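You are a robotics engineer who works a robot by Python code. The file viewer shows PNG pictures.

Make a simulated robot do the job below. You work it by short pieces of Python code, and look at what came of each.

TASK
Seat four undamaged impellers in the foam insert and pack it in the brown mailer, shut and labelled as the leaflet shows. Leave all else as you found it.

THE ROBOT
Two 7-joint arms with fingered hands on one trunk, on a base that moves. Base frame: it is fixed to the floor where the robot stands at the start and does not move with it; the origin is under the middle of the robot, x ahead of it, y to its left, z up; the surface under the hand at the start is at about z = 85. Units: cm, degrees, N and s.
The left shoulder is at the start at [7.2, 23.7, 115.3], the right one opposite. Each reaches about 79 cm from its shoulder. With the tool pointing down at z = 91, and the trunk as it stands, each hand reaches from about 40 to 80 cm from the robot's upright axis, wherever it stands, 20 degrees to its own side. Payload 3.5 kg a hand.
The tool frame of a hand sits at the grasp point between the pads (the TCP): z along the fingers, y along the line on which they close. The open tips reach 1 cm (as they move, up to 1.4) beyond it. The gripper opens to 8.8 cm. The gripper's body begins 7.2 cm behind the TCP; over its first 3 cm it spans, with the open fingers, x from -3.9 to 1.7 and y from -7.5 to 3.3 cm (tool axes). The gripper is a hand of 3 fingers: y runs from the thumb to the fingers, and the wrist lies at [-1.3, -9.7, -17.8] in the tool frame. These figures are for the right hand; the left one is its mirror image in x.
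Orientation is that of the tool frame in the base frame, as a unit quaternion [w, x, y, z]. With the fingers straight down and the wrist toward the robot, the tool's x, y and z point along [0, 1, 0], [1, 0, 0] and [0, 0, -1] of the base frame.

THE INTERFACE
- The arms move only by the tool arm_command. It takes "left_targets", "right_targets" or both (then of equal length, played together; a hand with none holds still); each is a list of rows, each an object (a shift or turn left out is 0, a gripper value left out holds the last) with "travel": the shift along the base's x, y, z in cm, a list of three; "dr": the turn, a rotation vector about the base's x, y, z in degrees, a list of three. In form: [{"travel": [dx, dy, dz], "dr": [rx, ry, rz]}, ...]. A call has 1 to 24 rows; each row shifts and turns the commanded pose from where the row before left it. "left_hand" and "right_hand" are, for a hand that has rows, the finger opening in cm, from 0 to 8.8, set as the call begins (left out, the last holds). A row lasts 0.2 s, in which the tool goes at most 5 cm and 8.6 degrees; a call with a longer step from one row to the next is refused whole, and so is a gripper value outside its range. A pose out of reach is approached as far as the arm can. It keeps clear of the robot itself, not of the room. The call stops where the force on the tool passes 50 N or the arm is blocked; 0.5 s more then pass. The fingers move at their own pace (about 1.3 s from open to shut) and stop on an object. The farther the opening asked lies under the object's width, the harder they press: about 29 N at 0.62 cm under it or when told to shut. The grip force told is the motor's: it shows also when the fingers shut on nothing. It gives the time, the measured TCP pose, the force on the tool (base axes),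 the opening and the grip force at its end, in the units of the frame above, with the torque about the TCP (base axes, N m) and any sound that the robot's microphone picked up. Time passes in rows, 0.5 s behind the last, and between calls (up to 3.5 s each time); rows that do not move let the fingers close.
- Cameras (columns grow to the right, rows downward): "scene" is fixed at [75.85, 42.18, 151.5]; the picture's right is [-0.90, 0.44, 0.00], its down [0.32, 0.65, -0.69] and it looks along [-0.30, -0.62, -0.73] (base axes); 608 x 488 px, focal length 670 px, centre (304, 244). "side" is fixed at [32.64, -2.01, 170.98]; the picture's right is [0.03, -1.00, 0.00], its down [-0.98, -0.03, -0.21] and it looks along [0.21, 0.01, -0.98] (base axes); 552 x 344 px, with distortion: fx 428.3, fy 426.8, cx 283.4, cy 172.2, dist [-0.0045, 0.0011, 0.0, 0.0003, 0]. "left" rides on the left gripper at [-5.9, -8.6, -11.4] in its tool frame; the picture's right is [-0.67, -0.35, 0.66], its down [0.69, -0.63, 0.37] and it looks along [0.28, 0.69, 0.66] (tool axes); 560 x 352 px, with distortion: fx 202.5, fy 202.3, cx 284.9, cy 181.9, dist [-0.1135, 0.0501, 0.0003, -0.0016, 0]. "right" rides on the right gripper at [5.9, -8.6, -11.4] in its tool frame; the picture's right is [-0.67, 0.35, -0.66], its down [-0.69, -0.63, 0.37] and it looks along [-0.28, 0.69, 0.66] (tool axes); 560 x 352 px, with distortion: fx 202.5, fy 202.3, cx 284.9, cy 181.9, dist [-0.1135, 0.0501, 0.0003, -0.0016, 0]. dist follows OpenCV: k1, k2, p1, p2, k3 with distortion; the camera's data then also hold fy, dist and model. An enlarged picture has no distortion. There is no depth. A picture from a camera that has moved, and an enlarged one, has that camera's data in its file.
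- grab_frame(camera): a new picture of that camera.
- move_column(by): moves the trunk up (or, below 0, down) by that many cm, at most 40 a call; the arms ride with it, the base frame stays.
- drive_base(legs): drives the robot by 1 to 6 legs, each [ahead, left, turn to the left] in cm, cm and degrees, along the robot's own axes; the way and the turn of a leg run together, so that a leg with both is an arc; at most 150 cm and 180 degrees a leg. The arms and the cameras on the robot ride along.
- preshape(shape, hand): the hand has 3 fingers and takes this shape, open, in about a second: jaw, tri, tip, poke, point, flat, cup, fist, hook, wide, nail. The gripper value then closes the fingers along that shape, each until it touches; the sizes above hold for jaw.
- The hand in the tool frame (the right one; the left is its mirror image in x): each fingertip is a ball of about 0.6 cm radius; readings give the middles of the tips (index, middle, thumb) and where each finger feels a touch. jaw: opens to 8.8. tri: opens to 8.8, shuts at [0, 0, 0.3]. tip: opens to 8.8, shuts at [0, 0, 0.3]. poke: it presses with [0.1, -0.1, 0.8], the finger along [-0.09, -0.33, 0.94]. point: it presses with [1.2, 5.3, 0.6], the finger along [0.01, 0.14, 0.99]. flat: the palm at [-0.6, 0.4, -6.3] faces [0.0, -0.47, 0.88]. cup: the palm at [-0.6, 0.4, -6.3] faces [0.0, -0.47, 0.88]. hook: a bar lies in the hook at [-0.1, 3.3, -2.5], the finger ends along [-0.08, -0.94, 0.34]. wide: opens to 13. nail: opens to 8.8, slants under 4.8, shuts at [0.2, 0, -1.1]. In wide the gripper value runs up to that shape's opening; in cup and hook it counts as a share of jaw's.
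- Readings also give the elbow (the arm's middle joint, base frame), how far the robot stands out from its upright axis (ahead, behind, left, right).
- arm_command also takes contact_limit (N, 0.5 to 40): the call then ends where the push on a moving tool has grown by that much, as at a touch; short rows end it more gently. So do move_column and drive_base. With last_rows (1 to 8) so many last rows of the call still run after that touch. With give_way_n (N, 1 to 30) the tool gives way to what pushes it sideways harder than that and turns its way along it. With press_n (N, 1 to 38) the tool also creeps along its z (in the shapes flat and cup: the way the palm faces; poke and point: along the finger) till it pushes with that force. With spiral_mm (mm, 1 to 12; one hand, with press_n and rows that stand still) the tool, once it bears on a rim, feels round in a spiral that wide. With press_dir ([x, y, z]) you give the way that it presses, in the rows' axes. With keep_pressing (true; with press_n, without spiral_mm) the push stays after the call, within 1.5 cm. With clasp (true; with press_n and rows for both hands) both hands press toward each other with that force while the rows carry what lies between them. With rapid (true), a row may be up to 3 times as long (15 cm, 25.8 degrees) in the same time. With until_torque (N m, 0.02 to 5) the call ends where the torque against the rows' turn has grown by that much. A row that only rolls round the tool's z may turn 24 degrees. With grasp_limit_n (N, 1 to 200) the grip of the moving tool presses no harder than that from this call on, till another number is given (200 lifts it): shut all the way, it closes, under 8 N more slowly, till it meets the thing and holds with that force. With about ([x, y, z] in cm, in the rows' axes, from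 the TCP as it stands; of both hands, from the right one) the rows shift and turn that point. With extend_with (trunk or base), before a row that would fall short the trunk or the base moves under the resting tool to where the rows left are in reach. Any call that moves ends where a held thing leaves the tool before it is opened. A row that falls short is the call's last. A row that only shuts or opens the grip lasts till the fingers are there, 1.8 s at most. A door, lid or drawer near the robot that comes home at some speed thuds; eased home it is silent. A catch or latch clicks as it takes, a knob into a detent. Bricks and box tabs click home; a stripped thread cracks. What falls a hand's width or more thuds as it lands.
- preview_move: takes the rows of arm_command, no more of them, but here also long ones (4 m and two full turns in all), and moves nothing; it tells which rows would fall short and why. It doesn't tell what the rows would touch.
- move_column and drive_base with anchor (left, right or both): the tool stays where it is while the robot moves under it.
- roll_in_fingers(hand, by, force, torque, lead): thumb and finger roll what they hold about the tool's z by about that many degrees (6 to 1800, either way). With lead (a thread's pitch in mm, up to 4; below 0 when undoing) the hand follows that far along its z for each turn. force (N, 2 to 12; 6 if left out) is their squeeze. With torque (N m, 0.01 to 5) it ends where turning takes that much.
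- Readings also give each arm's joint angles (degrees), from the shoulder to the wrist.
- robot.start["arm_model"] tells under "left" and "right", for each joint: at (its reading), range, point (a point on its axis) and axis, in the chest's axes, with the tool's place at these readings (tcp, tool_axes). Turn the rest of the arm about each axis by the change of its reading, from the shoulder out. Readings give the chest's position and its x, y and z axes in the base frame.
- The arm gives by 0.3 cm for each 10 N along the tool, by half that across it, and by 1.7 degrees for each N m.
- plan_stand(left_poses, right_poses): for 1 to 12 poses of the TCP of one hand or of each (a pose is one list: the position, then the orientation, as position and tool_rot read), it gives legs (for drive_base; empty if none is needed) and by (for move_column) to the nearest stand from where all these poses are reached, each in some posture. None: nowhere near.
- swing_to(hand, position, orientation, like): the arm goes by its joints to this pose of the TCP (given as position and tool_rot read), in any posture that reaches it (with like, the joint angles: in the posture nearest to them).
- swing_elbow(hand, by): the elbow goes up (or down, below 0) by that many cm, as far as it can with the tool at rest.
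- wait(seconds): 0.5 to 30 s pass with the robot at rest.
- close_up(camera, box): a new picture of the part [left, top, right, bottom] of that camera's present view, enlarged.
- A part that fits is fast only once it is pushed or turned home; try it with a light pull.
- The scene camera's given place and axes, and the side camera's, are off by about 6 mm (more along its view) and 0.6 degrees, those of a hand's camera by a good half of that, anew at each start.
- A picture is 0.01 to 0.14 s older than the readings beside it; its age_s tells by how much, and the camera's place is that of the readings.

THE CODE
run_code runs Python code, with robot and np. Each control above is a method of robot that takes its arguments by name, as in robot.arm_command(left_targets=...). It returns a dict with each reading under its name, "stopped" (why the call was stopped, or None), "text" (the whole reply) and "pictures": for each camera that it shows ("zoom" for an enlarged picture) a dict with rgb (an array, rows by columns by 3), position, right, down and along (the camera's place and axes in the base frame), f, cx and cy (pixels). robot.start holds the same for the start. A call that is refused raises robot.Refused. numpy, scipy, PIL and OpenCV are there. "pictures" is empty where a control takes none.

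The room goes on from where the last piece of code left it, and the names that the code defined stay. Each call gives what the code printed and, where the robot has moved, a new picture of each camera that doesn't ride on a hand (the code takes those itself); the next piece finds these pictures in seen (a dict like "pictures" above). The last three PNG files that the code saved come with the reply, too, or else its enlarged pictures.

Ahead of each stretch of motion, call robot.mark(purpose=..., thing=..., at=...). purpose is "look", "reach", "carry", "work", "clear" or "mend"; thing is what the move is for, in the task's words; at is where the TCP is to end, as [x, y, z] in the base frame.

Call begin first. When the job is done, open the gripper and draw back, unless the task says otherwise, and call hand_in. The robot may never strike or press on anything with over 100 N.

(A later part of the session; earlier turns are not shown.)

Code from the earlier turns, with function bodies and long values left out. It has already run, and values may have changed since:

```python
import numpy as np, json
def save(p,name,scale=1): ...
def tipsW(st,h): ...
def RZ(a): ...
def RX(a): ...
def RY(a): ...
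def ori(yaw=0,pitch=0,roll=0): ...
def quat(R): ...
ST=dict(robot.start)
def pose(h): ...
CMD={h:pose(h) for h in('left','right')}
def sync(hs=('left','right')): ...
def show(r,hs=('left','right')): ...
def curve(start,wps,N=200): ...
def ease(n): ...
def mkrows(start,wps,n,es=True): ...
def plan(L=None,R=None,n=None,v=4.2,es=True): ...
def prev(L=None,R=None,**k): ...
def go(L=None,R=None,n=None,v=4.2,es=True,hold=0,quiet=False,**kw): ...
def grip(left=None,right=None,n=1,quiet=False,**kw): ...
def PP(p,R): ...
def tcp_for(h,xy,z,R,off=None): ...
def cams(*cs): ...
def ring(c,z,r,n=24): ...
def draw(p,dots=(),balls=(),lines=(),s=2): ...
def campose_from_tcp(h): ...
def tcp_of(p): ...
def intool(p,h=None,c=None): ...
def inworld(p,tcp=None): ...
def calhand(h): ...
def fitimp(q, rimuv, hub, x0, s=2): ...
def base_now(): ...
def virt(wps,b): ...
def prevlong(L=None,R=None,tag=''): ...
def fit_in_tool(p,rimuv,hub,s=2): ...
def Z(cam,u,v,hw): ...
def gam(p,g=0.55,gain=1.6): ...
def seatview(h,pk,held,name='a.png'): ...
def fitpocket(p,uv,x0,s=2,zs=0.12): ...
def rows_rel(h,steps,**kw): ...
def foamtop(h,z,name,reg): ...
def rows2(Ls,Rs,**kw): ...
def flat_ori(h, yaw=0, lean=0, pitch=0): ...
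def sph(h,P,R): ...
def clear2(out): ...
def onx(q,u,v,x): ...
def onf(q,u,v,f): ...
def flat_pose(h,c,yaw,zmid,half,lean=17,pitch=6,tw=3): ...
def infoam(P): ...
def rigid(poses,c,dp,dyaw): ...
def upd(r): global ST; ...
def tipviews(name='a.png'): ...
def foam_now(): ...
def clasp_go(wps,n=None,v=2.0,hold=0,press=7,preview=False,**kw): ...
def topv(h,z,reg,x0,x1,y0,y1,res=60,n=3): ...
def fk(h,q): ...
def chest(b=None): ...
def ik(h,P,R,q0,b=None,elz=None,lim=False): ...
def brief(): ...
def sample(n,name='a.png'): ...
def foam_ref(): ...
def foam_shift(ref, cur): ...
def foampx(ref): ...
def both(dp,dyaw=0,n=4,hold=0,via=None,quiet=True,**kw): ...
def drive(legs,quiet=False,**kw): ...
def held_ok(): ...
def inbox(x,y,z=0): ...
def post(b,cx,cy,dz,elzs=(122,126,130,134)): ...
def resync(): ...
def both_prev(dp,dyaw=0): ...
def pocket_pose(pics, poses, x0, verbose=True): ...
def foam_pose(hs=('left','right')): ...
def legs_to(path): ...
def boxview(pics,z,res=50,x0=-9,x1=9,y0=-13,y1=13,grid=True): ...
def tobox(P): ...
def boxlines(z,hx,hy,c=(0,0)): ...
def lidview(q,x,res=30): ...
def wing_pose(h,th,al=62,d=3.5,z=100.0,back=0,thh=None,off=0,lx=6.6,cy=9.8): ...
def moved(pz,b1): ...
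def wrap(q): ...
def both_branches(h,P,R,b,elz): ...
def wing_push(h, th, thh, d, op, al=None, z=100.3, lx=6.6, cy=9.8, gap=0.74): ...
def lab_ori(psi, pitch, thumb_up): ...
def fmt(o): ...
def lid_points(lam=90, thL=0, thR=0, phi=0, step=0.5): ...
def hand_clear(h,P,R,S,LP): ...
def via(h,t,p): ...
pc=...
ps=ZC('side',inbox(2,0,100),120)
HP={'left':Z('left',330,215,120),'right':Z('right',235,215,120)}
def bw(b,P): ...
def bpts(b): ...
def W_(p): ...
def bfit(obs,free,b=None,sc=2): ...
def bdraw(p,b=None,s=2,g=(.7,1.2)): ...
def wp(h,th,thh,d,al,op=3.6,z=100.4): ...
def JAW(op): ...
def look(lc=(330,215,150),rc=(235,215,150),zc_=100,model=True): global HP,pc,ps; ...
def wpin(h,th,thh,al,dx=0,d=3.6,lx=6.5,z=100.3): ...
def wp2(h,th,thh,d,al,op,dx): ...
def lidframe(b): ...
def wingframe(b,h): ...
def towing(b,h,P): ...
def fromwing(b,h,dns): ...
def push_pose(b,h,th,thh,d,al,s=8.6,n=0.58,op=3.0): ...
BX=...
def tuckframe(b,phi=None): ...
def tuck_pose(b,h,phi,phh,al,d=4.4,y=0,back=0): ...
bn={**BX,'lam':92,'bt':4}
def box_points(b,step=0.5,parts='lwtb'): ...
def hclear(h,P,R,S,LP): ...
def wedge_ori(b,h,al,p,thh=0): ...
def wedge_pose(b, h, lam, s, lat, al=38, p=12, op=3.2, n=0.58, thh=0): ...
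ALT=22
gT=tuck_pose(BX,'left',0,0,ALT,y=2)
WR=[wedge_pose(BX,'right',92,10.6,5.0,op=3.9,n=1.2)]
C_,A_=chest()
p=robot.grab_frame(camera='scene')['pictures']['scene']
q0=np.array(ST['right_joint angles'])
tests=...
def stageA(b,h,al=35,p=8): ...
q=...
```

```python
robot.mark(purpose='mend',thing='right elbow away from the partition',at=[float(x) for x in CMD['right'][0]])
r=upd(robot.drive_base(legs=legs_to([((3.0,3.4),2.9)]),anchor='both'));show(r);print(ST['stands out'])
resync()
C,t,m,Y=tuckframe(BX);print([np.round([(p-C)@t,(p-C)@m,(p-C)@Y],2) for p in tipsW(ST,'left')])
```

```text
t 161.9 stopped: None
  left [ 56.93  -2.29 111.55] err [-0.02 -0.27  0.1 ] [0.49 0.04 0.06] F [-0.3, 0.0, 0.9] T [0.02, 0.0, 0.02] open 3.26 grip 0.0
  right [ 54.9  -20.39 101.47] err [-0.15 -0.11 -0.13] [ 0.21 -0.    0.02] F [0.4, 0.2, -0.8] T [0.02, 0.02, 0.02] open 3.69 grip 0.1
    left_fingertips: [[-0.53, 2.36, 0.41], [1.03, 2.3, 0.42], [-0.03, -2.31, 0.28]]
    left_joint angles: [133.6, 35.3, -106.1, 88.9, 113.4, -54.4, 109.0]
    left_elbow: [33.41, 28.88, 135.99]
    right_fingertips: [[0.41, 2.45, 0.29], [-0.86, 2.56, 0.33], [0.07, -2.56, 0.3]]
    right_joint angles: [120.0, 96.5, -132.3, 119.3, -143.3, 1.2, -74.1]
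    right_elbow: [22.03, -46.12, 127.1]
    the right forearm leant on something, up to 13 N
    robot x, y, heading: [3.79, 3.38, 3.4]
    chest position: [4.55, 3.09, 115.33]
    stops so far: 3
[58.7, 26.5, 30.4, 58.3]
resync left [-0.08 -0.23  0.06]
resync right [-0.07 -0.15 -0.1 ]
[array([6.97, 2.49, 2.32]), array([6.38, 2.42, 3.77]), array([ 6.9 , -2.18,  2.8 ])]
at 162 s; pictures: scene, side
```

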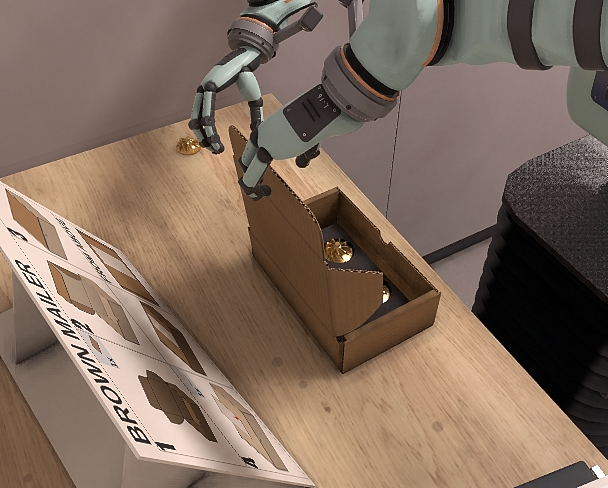

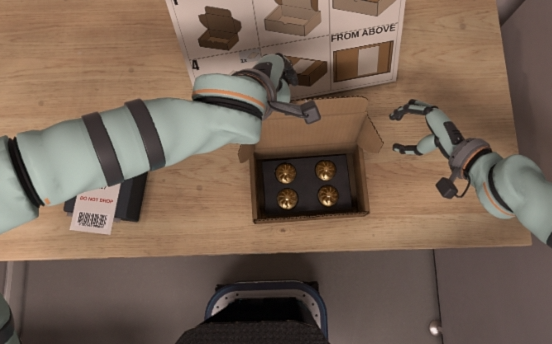

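```python
robot.mark(purpose='reach',thing='tuck flap of the mailer lid',at=[float(x) for x in gT[0]])
r=go([gT],None,n=3,quiet=True,left_hand=2.2);print(r['stopped'],ST.get('left_touch'),ST['left_wrist_force'])
if not r['stopped']:
    r=grip(0,None,grasp_limit_n=12)
    C,t,m,Y=tuckframe(BX);print([np.round([(p-C)@t,(p-C)@m,(p-C)@Y],2) for p in tipsW(ST,'left')])
def bi(f): return {**BX,'lam':BX['lam']+(91-BX['lam'])*f,'bt':BX['bt']+(4-BX['bt'])*f}
WT=[tuck_pose(bi(f),'left',ph,phh,ALT,y=2) for f,ph,phh in((.3,15,15),(.6,30,30),(.85,45,44),(1,60,54),(1,78,62),(1,96,68))]
out=plan(WT,None,n=12);print(robot.preview_move(left_targets=out['left'][0])['text'][:300])
print([hclear('left',*w,JAW(0.1)[[6,7,8,9,10,11]],box_points({**bi(1),'phi':ph},parts='lwb')) for w,ph in zip(WT,(15,30,45,60,78,96))])
q=np.array(ST['left_joint angles'])
for w in WT: q,e,pts=ik('left',*w,q,lim=True);print(np.round(q),e,np.round(pts[3]),np.round(pts[5]))
```

```text
None None [-0.5, -0.8, 1.0]
t 164.9 stopped: None
  left [ 56.78  -3.3  108.94] err [ 0.15 -0.14 -0.16] [0.3  0.11 0.16] F [-0.5, -1.8, 0.8] T [-0.04, 0.01, 0.01] open 0.02 grip 11.8
    left_mean force: [0.14, -0.35, 0.02]
    left_fingertips: [[-0.2, 0.34, 0.25], [1.03, 0.37, 0.29], [0.18, -0.67, 0.18]]
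    left_touch: [[-0.16, -0.04, 0.32], [1.06, 0.03, 0.25], [0.09, -0.36, 0.21]]
    left_joint angles: [132.3, 33.3, -107.1, 89.7, 109.7, -52.1, 111.8]
    left_elbow: [33.97, 27.72, 134.71]
    left joints allow a turn about the tool's z of: [140.0, -70.0]
    robot x, y, heading: [3.79, 3.36, 3.4]
    chest position: [4.79, 3.19, 115.29]
    stops so far: 3
[array([4.37, 0.49, 1.68]), array([3.88, 0.52, 2.81]), array([ 4.3 , -0.52,  2.06])]
every row is in reach
left fingertips at the last pose, as now bent (base frame): [[50.7, -4.0, 104.5], [51.0, -2.9, 104.4], [50.3, -3.8, 103.5]]
[(5.9, 0), (5.8, 0), (5.9, 0), (6.1, 0), (6.1, 0), (6.1, 0)]
[ 133.   34. -106.  105.   78.  -59.  142.] 0.0 [ 34.  28. 135.] [ 42.   3. 123.]
[ 132.   31. -107.  115.   62.  -79.  165.] 0.0 [ 34.  27. 135.] [ 37.   3. 119.]
[ 113.   29.  -96.  120.   52. -111.  169.] 0.0 [ 38.  28. 126.] [ 33.   2. 113.]
[ 103.   25.  -94.  121.   42. -127.  169.] 0.0 [ 39.  28. 119.] [ 32.   2. 109.]
[  97.   22.  -97.  119.   33. -133.  169.] 0.0 [ 40.  27. 116.] [ 31.   2. 105.]
[  93.   20. -100.  116.   25. -136.  169.] 0.0 [ 39.  27. 113.] [ 31.   2. 102.]
at 165 s; pictures: scene, side
```

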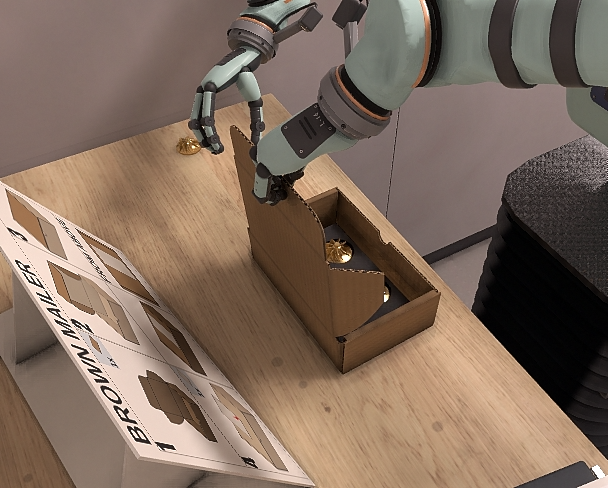

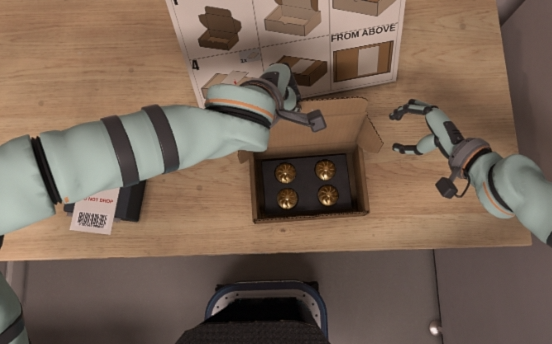

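```python
WT=[tuck_pose(bi(f),'left',ph,phh,ALT,d=4.3,y=2) for f,ph,phh in((.3,15,15),(.6,30,30),(.85,45,44),(1,60,54),(1,78,62),(1,96,68))]
robot.mark(purpose='work',thing='fold the tuck flap of the mailer lid',at=[float(x) for x in WT[-1][0]])
r=go(WT,None,n=12,hold=2,contact_limit=10)
BX={**bi(1),'phi':96};look(rc=(260,180,200),lc=(320,200,170))
```

```text
t 167.3 stopped: stopped in row 7 (left hand): the force on the tool changed by as much as was asked; the commanded pose now lies on the row's line, as far along as the tool got
  left [ 53.18  -3.48 108.91] err [2.82 0.28 4.64] [-3.35 38.32  0.19] F [0.5, 1.5, 0.3] T [0.0, 0.09, 0.06] open 0.02 grip 12.1
    left_fingertips: [[-0.86, 0.42, 0.39], [0.92, 0.32, 0.35], [-0.13, -0.72, 0.11]]
    left_touch: [[-0.95, 0.08, 0.28], [0.87, -0.07, 0.17], [-0.19, -0.3, 0.31]]
    left_joint angles: [138.5, 29.0, -112.8, 115.9, 61.1, -75.7, 170.0]
    left_elbow: [32.28, 25.0, 136.85]
    left joints allow a turn about the tool's z of: [360.0, -10.0]
    robot x, y, heading: [3.79, 3.37, 3.4]
    chest position: [4.78, 3.21, 115.29]
    stops so far: 3
    stopped in row 7 (left hand): the force on the tool changed by as much as was asked; the commanded pose now lies on the row's line, as far along as the tool got
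at 167 s; pictures: scene, side, a.png, b.png, c.png
```

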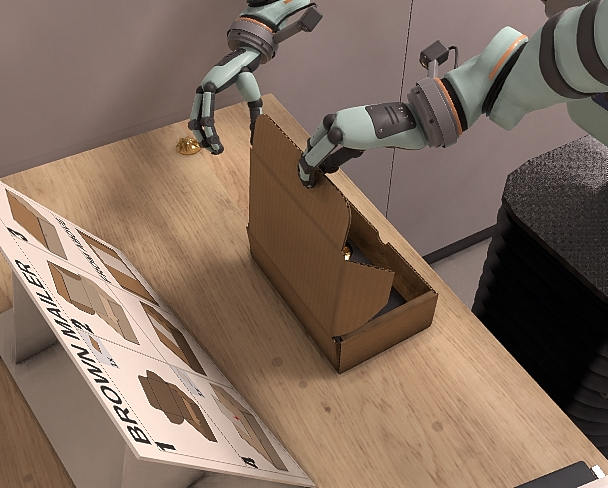

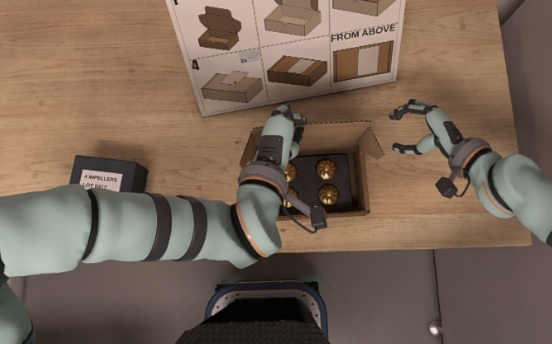

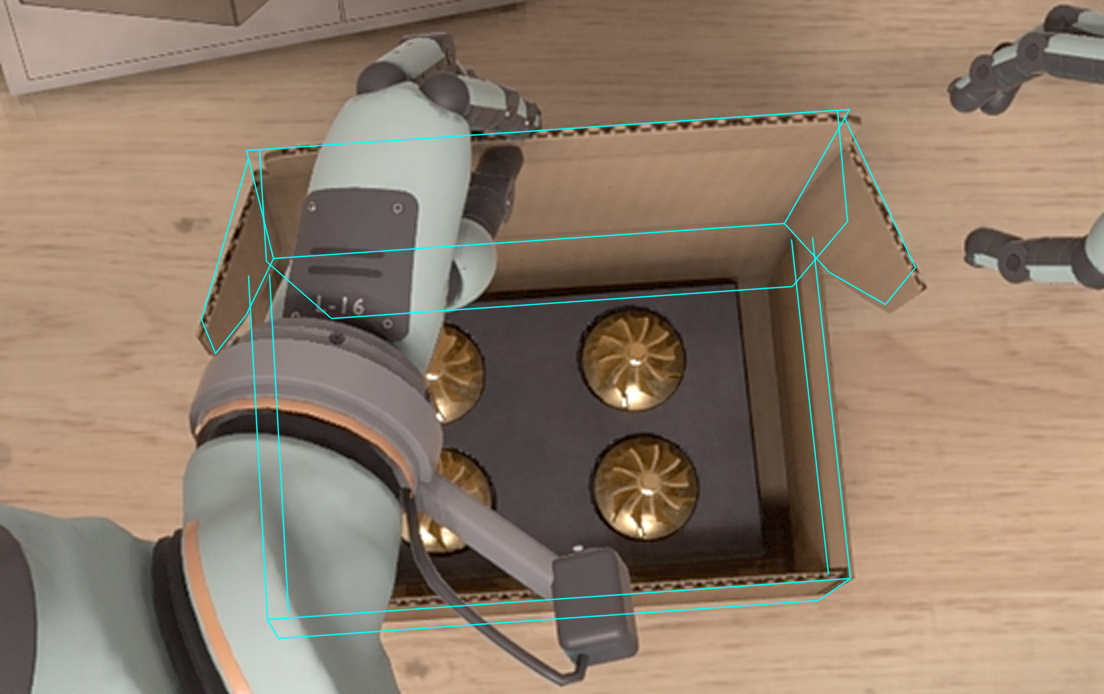

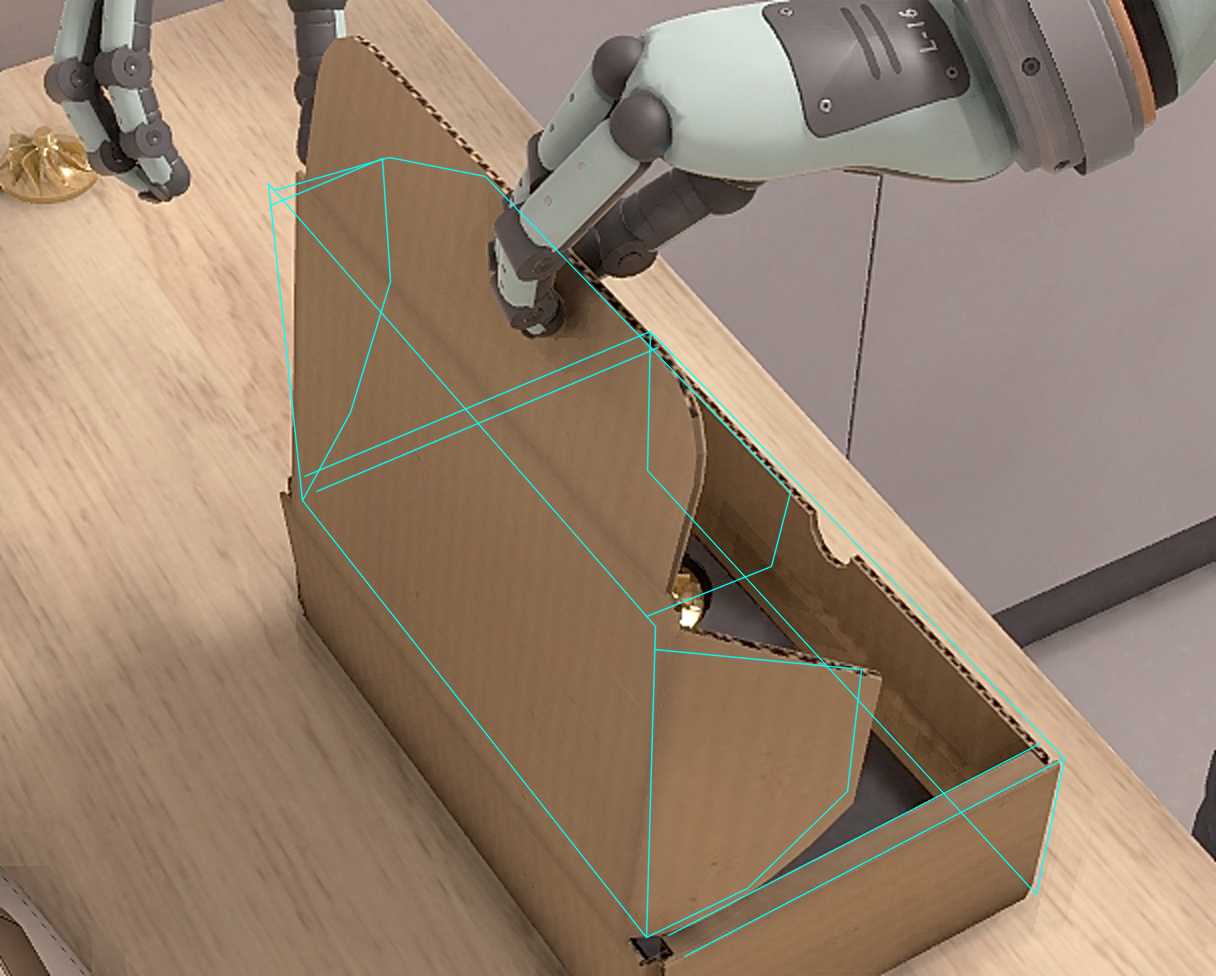

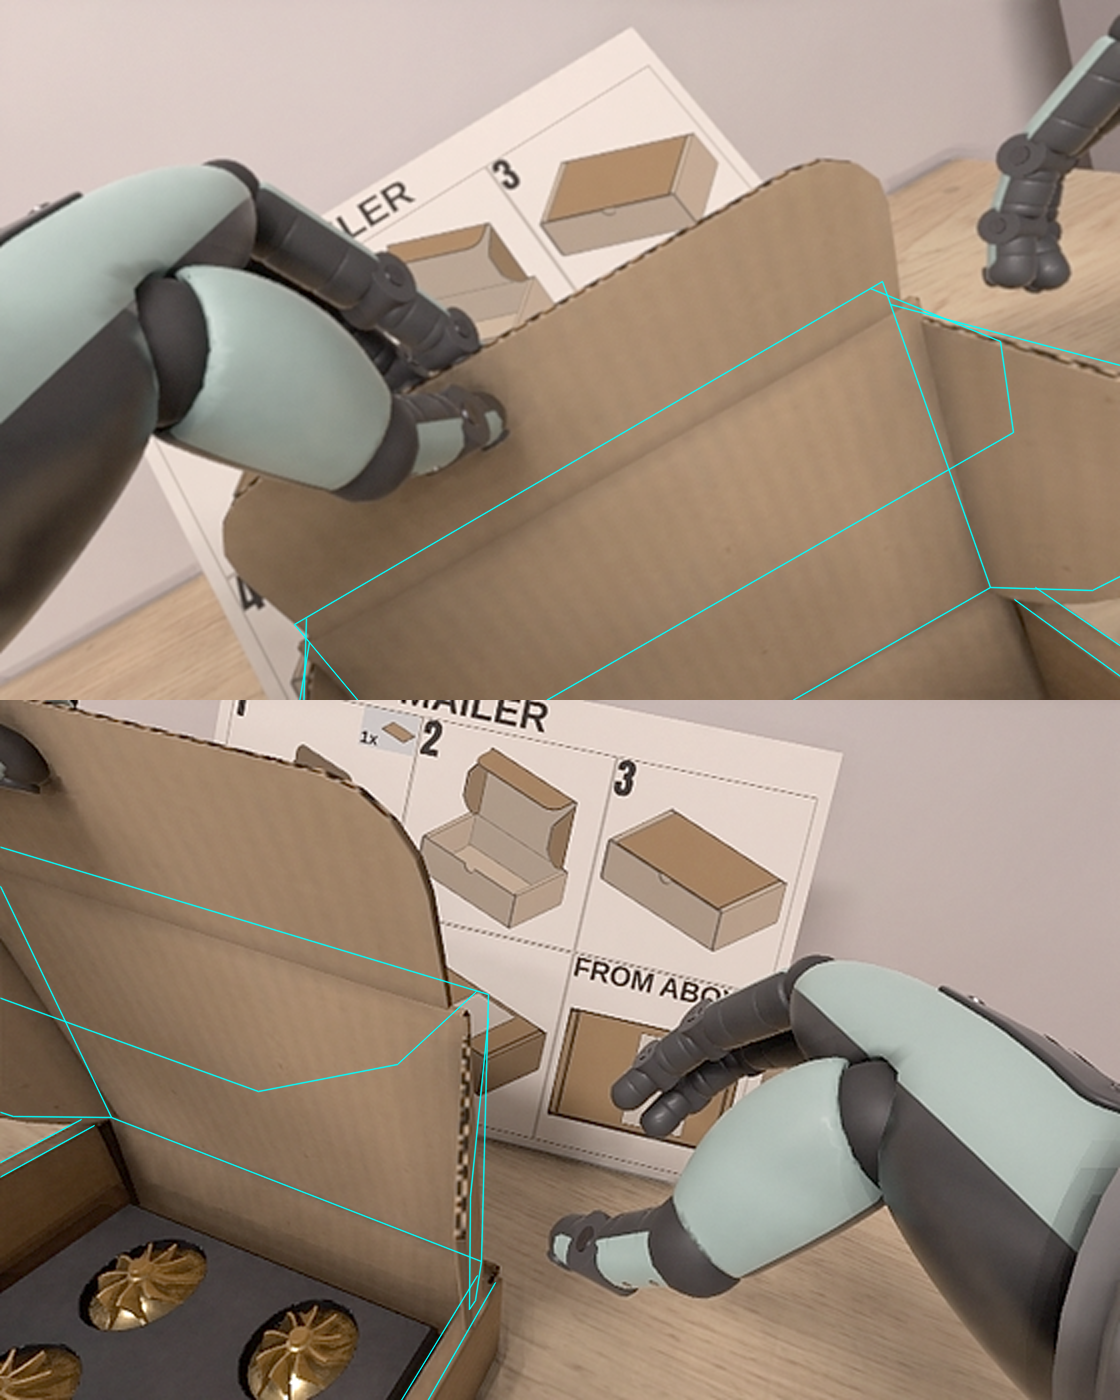

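```python
BX=bfit([(ps,dict(FR=(850,574),tipL=(199,335),tipR=(925,288),lowR=(890,311))),(pc,dict(FL=(1055,763),FbL=(1031,897),lidL=(680,610),lidR=(298,178),tipL=(879,677),BL=(668,962),hingeL=(638,938),tk2R=(358,38),tk2L=(668,366))),(HP['left'],dict(lidR=(915,300),lidL=(298,645),tk2R=(816,160),tk2L=(268,462))),(HP['right'],dict(lidR=(462,301)))],['x','y','yaw','lam','thL','thR','bt','phi'],{**BX,'lam':85,'phi':15})
C,t,m,Y=tuckframe(BX);print([np.round([(p-C)@t,(p-C)@m,(p-C)@Y],2) for p in tipsW(ST,'left')])
R=CMD['left'][1];print('hand phi',np.degrees(np.arctan2(R.apply([0,1,0])@tuckframe(BX,0)[1],R.apply([0,1,0])@tuckframe(BX,0)[2])))
save(bdraw(pc),'a.png');save(bdraw(HP['left']),'b.png')
resync()
```

```text
{'x': 48.09, 'y': -6.16, 'yaw': 5.01, 'lam': 86.08, 'thL': 65.49, 'thR': 62.22, 'phi': 6.3, 'bt': 3.72} [0.03 0.01 0.03 0.08 0.01 0.11 0.03 0.23 0.02 0.15 0.1  0.06 0.06 0.3  0.07 0.42 0.61 0.41]
[array([4.57, 0.38, 1.28]), array([3.95, 0.47, 2.96]), array([ 4.2 , -0.7 ,  2.06])]
hand phi 24.613574971498593
resync left [-0.05 -0.14  0.04]
resync right [ 0.    0.   -0.03]
at 167 s; pictures: scene, side, a.png, b.png
```

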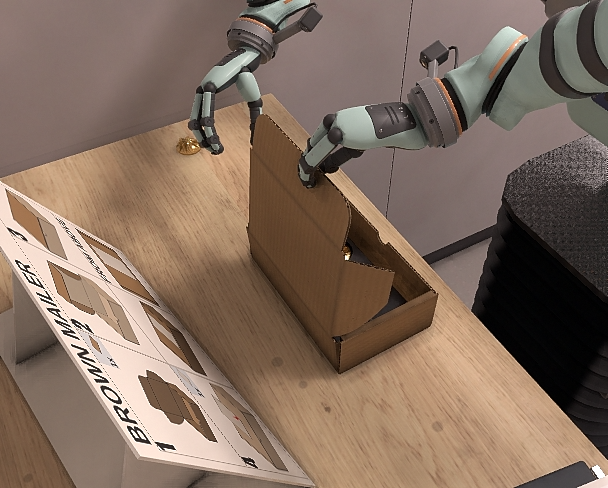

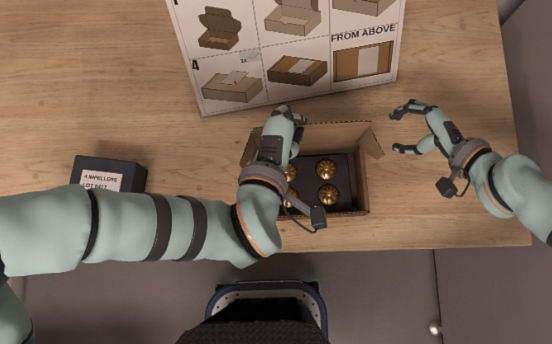

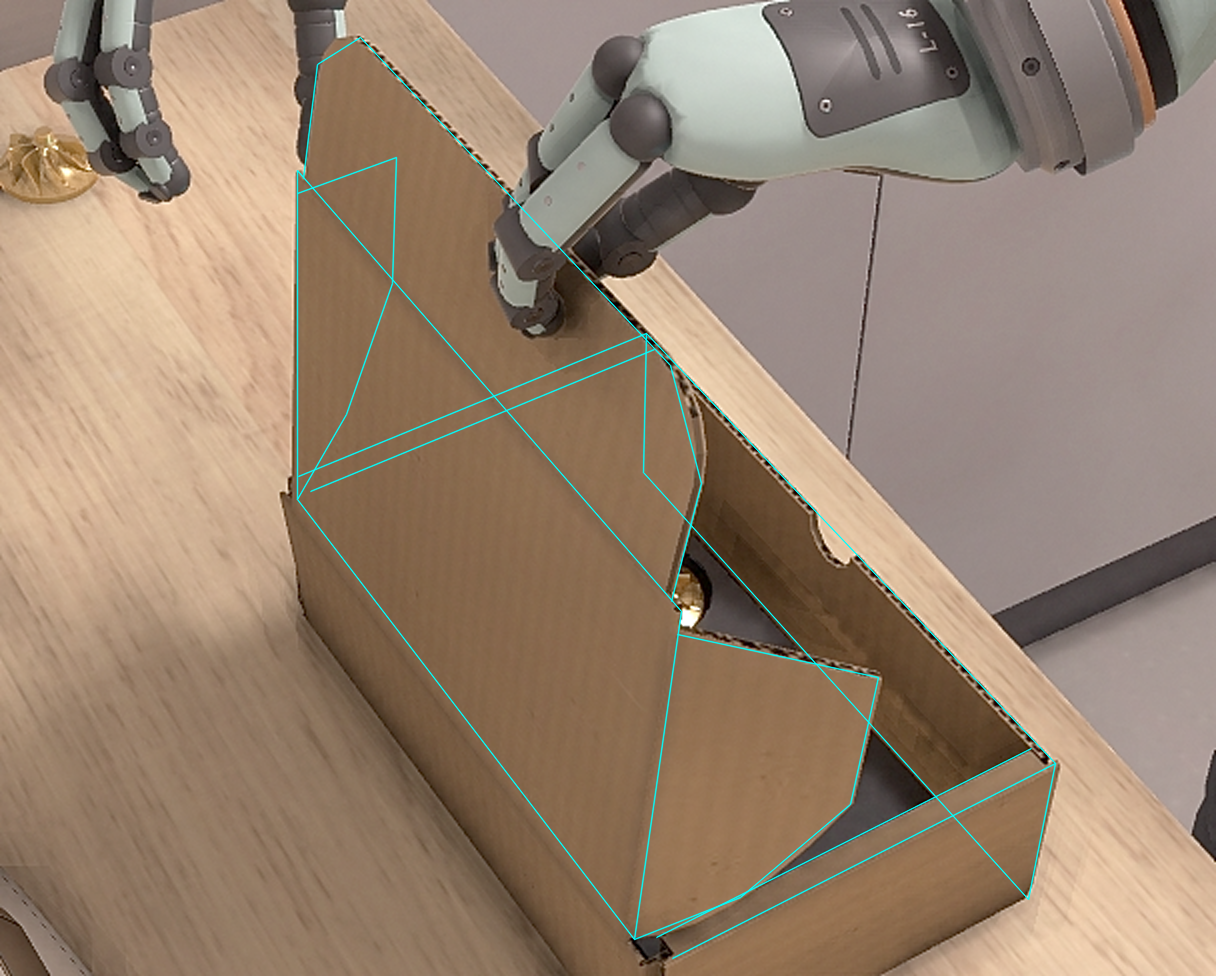

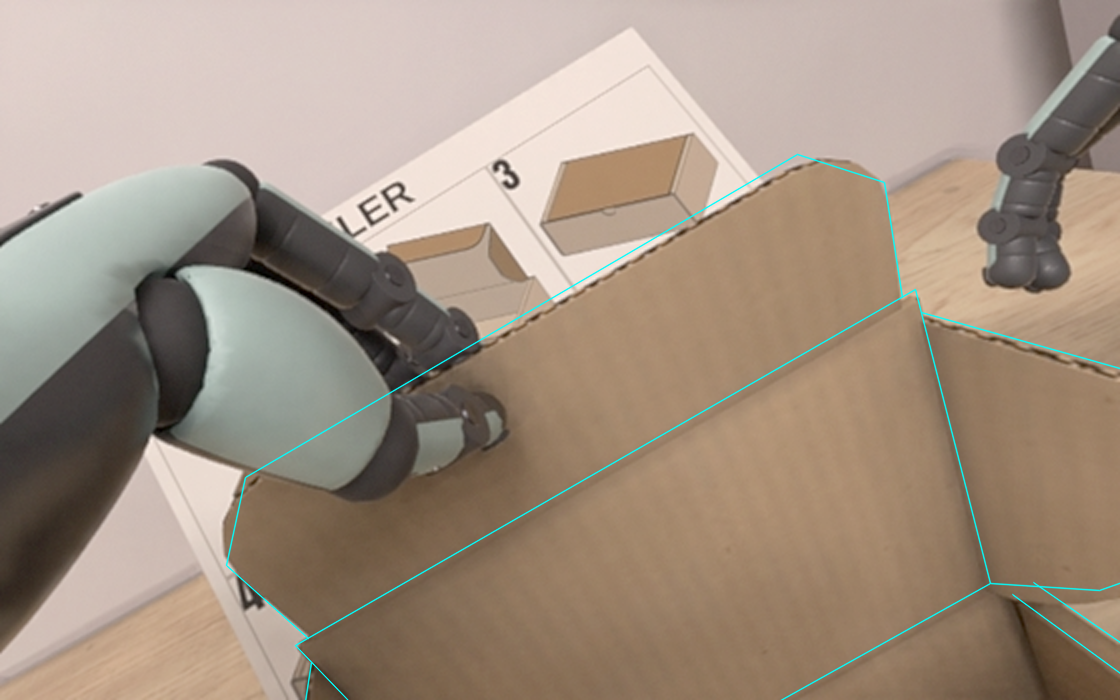

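```python
def bl(lam): return {**BX,'lam':lam,'bt':4.5}
WT=[tuck_pose(bl(l),'left',ph,phh,ALT,d=4.25,y=2.0) for l,ph,phh in((87.5,20,37),(89,35,47),(90,50,54))]
WT2=[tuck_pose(bl(l),'left',ph,phh,ALT,d=4.25,y=2.0) for l,ph,phh in((90,65,60),(90,80,64),(90,96,68))]
print([np.round(w[0]-CMD['left'][0],2) for w in WT+WT2])
out=plan(WT+WT2,None,n=14);t=robot.preview_move(left_targets=out['left'][0])['text'];print(t[:200])
if t.startswith('every row'):
    r=go(WT,None,n=7,hold=2,contact_limit=22,left_hand=0,grasp_limit_n=25)
    BX={**bl(90),'phi':50};look(rc=(260,180,200),lc=(320,200,170))
```

```text
[array([-0.5 , -0.02, -0.3 ]), array([-1.06, -0.07, -0.8 ]), array([-1.61, -0.12, -1.53]), array([-2.22, -0.17, -2.49]), array([-2.56, -0.2 , -3.56]), array([-2.61, -0.21, -4.76])]
every row is in reach
left fingertips at the last pose, as now bent (base frame): [[50.8, -4.7, 104.5], [51.2, -3.0, 104.2], [50.4, -4.0, 103.5]]
t 169.3 stopped: None
  left [ 51.21  -3.64 107.88] err [-0.31  0.1   0.45] [-0.09 -0.49 -0.3 ] F [-2.5, -0.1, 10.0] T [0.04, -0.02, -0.03] open 0.02 grip 25.0
    left_mean force: [-1.69, 0.01, 11.0]
    left_fingertips: [[-0.49, 0.38, 0.28], [0.88, 0.39, 0.35], [-0.21, -0.48, 0.07]]
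    left_touch: [[-0.42, 0.26, 0.3], [0.79, 0.14, 0.22], [-0.2, 0.0, 0.2]]
    left_joint angles: [107.3, 26.1, -97.4, 121.2, 42.8, -124.9, 171.9]
    left_elbow: [39.18, 27.57, 121.71]
    left joints allow a turn about the tool's z of: [150.0, -60.0]
    robot x, y, heading: [3.79, 3.36, 3.4]
    chest position: [4.44, 3.18, 115.22]
    stops so far: 3
at 169 s; pictures: scene, side, a.png, b.png, c.png
```

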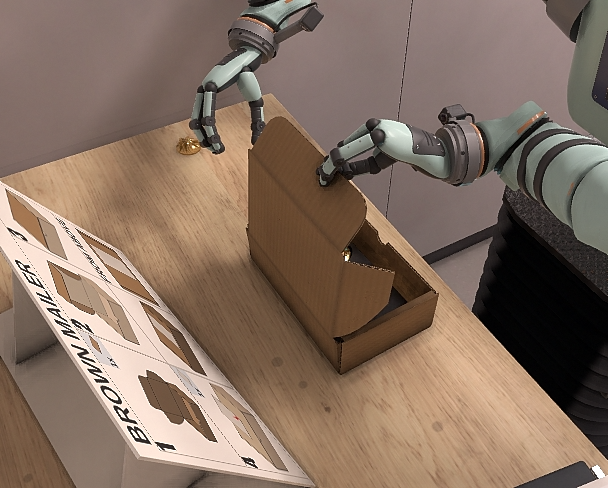

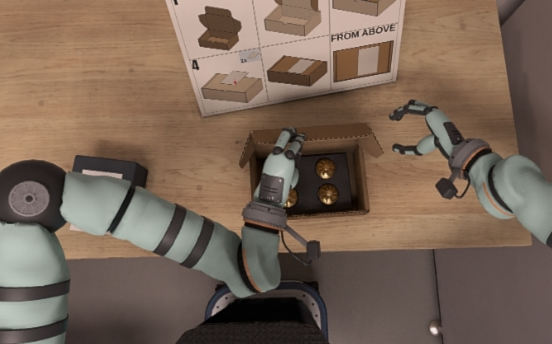

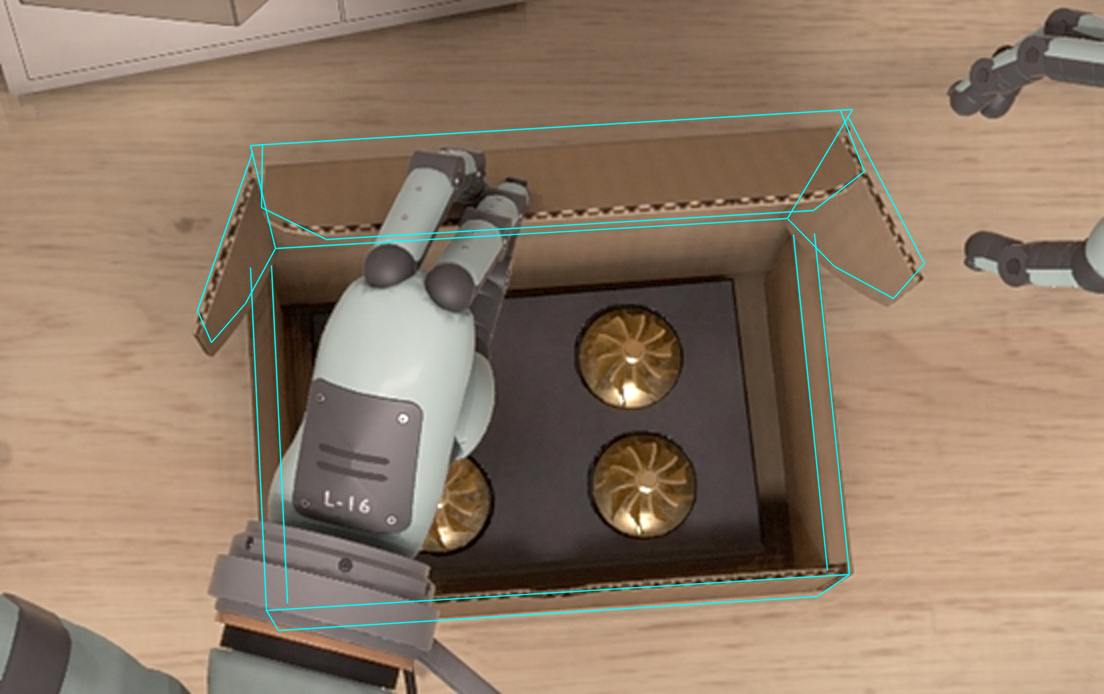

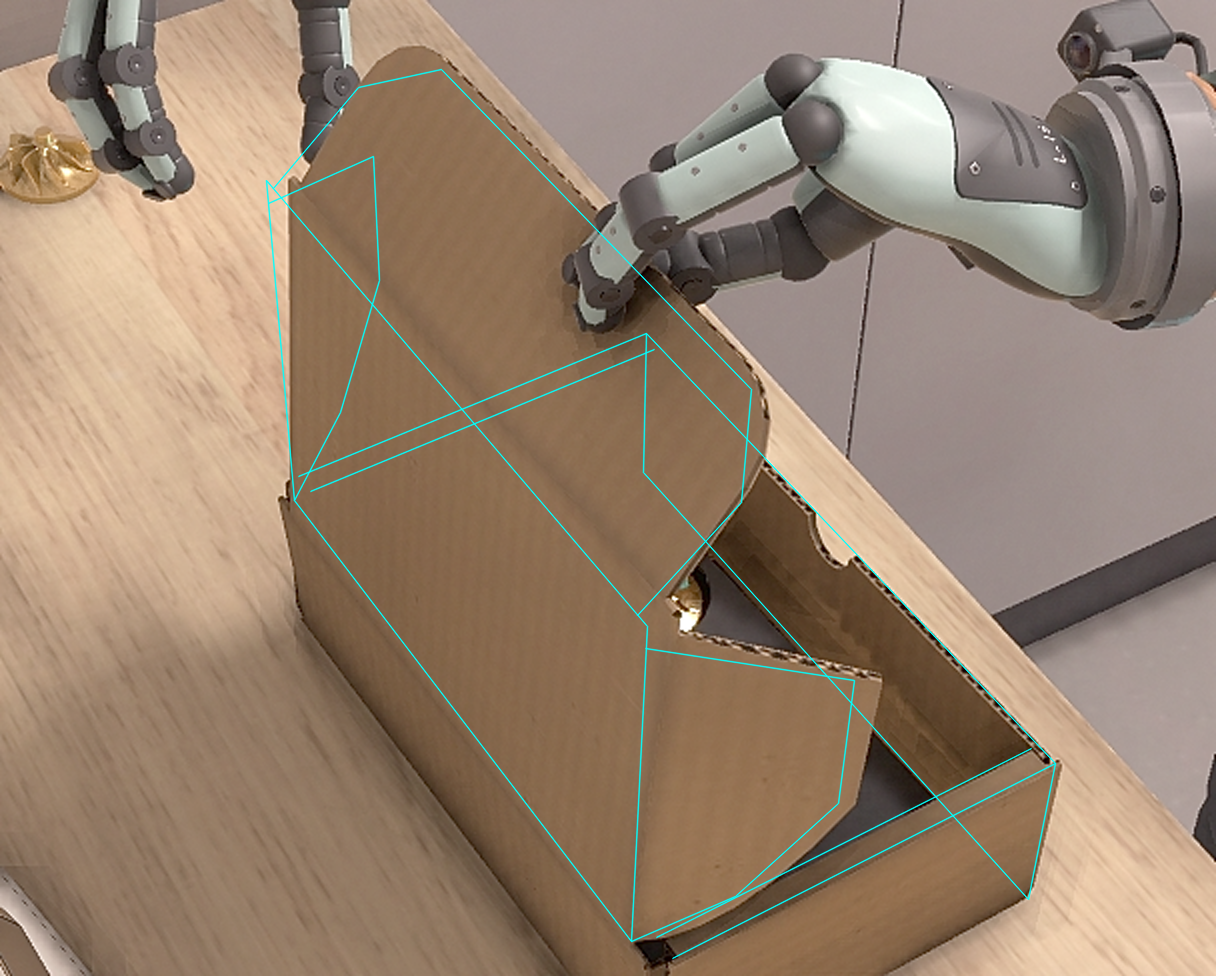

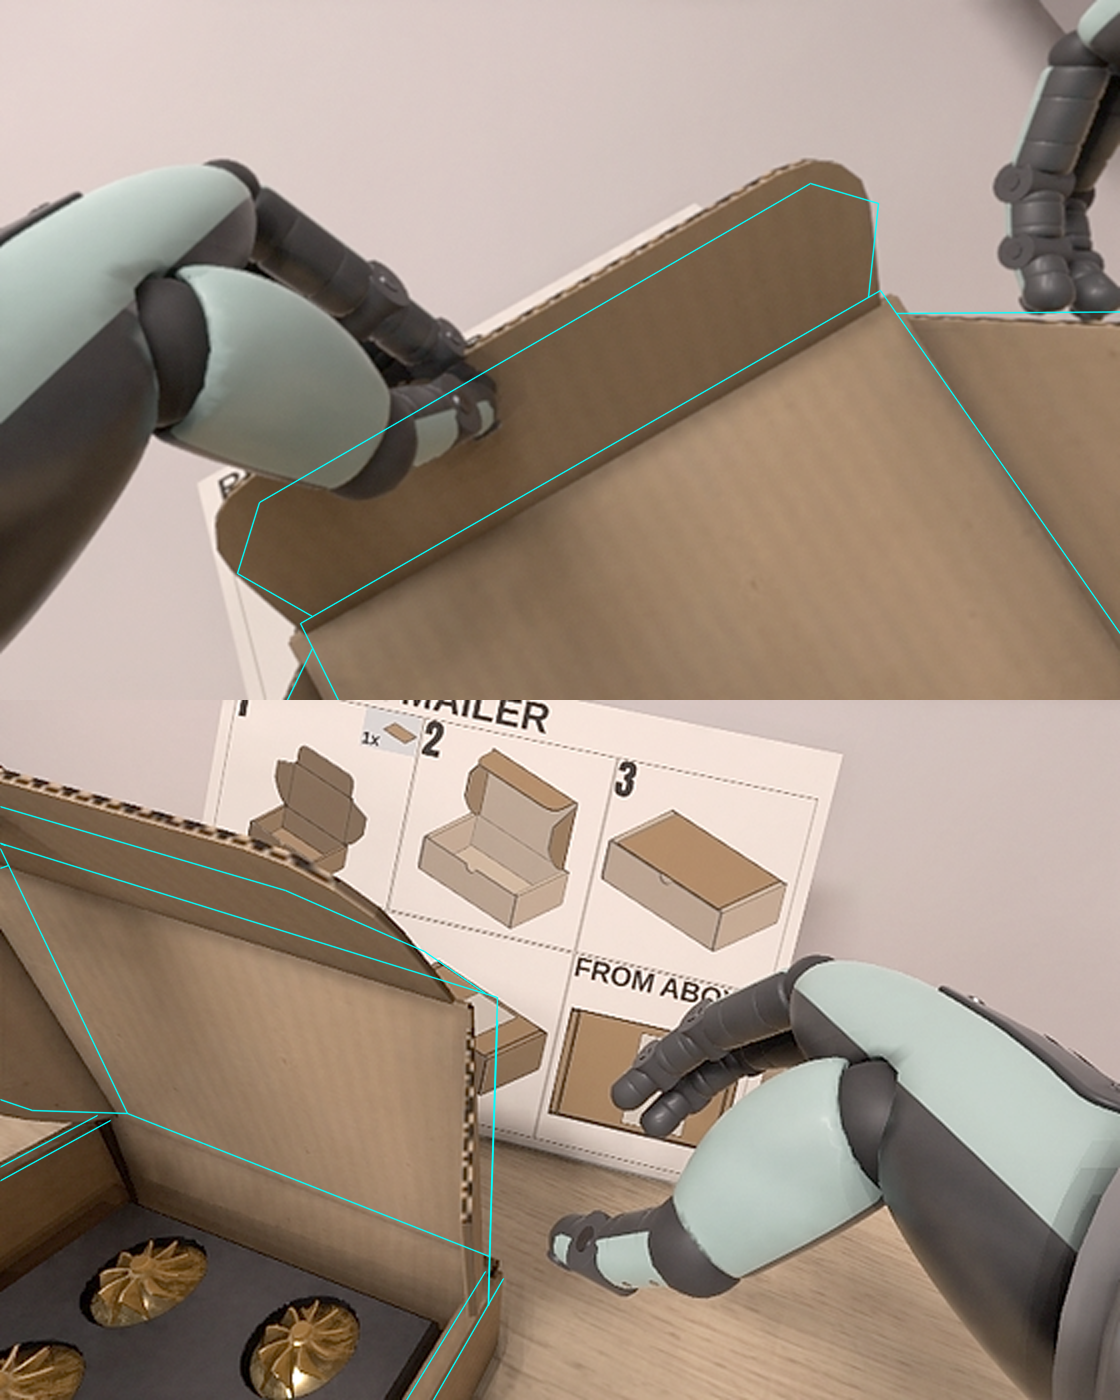

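```python
WT2=[tuck_pose(bl(l),'left',ph,phh,ALT,d=4.2,y=2.0) for l,ph,phh in((90,66,60),(90,83,66),(90,100,71))]
out=plan(WT2,None,n=7);t=robot.preview_move(left_targets=out['left'][0])['text'];print(t[:200])
if t.startswith('every row'):
    r=go(WT2,None,n=7,hold=2,contact_limit=20,left_hand=0,grasp_limit_n=12)
    BX={**bl(90),'phi':100};look(rc=(260,180,200),lc=(320,200,170))
```

```text
every row is in reach
left fingertips at the last pose, as now bent (base frame): [[50.8, -4.3, 104.1], [51.3, -3.0, 104.1], [50.5, -4.0, 103.5]]
t 171.9 stopped: None
  left [ 50.47  -3.71 104.29] err [-0.13  0.11  0.4 ] [-0.02 -0.52 -0.02] F [-1.6, -0.2, 8.9] T [0.13, -0.2, -0.01] open 0.02 grip 11.8
    left_mean force: [-0.6, 0.25, 7.55]
    left_fingertips: [[-0.5, 0.11, 0.32], [0.96, 0.72, 0.44], [0.27, -0.68, 0.18]]
    left_touch: [[-0.43, -0.04, 0.29], [1.27, 0.49, 0.94], [0.06, -0.41, -0.04]]
    left_joint angles: [91.1, 20.4, -100.6, 114.2, 17.3, -134.9, 166.6]
    left_elbow: [39.11, 27.42, 112.26]
    left joints allow a turn about the tool's z of: [70.0, -70.0]
    robot x, y, heading: [3.79, 3.36, 3.4]
    chest position: [4.49, 3.15, 115.23]
    stops so far: 3
at 172 s; pictures: scene, side, a.png, b.png, c.png
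```

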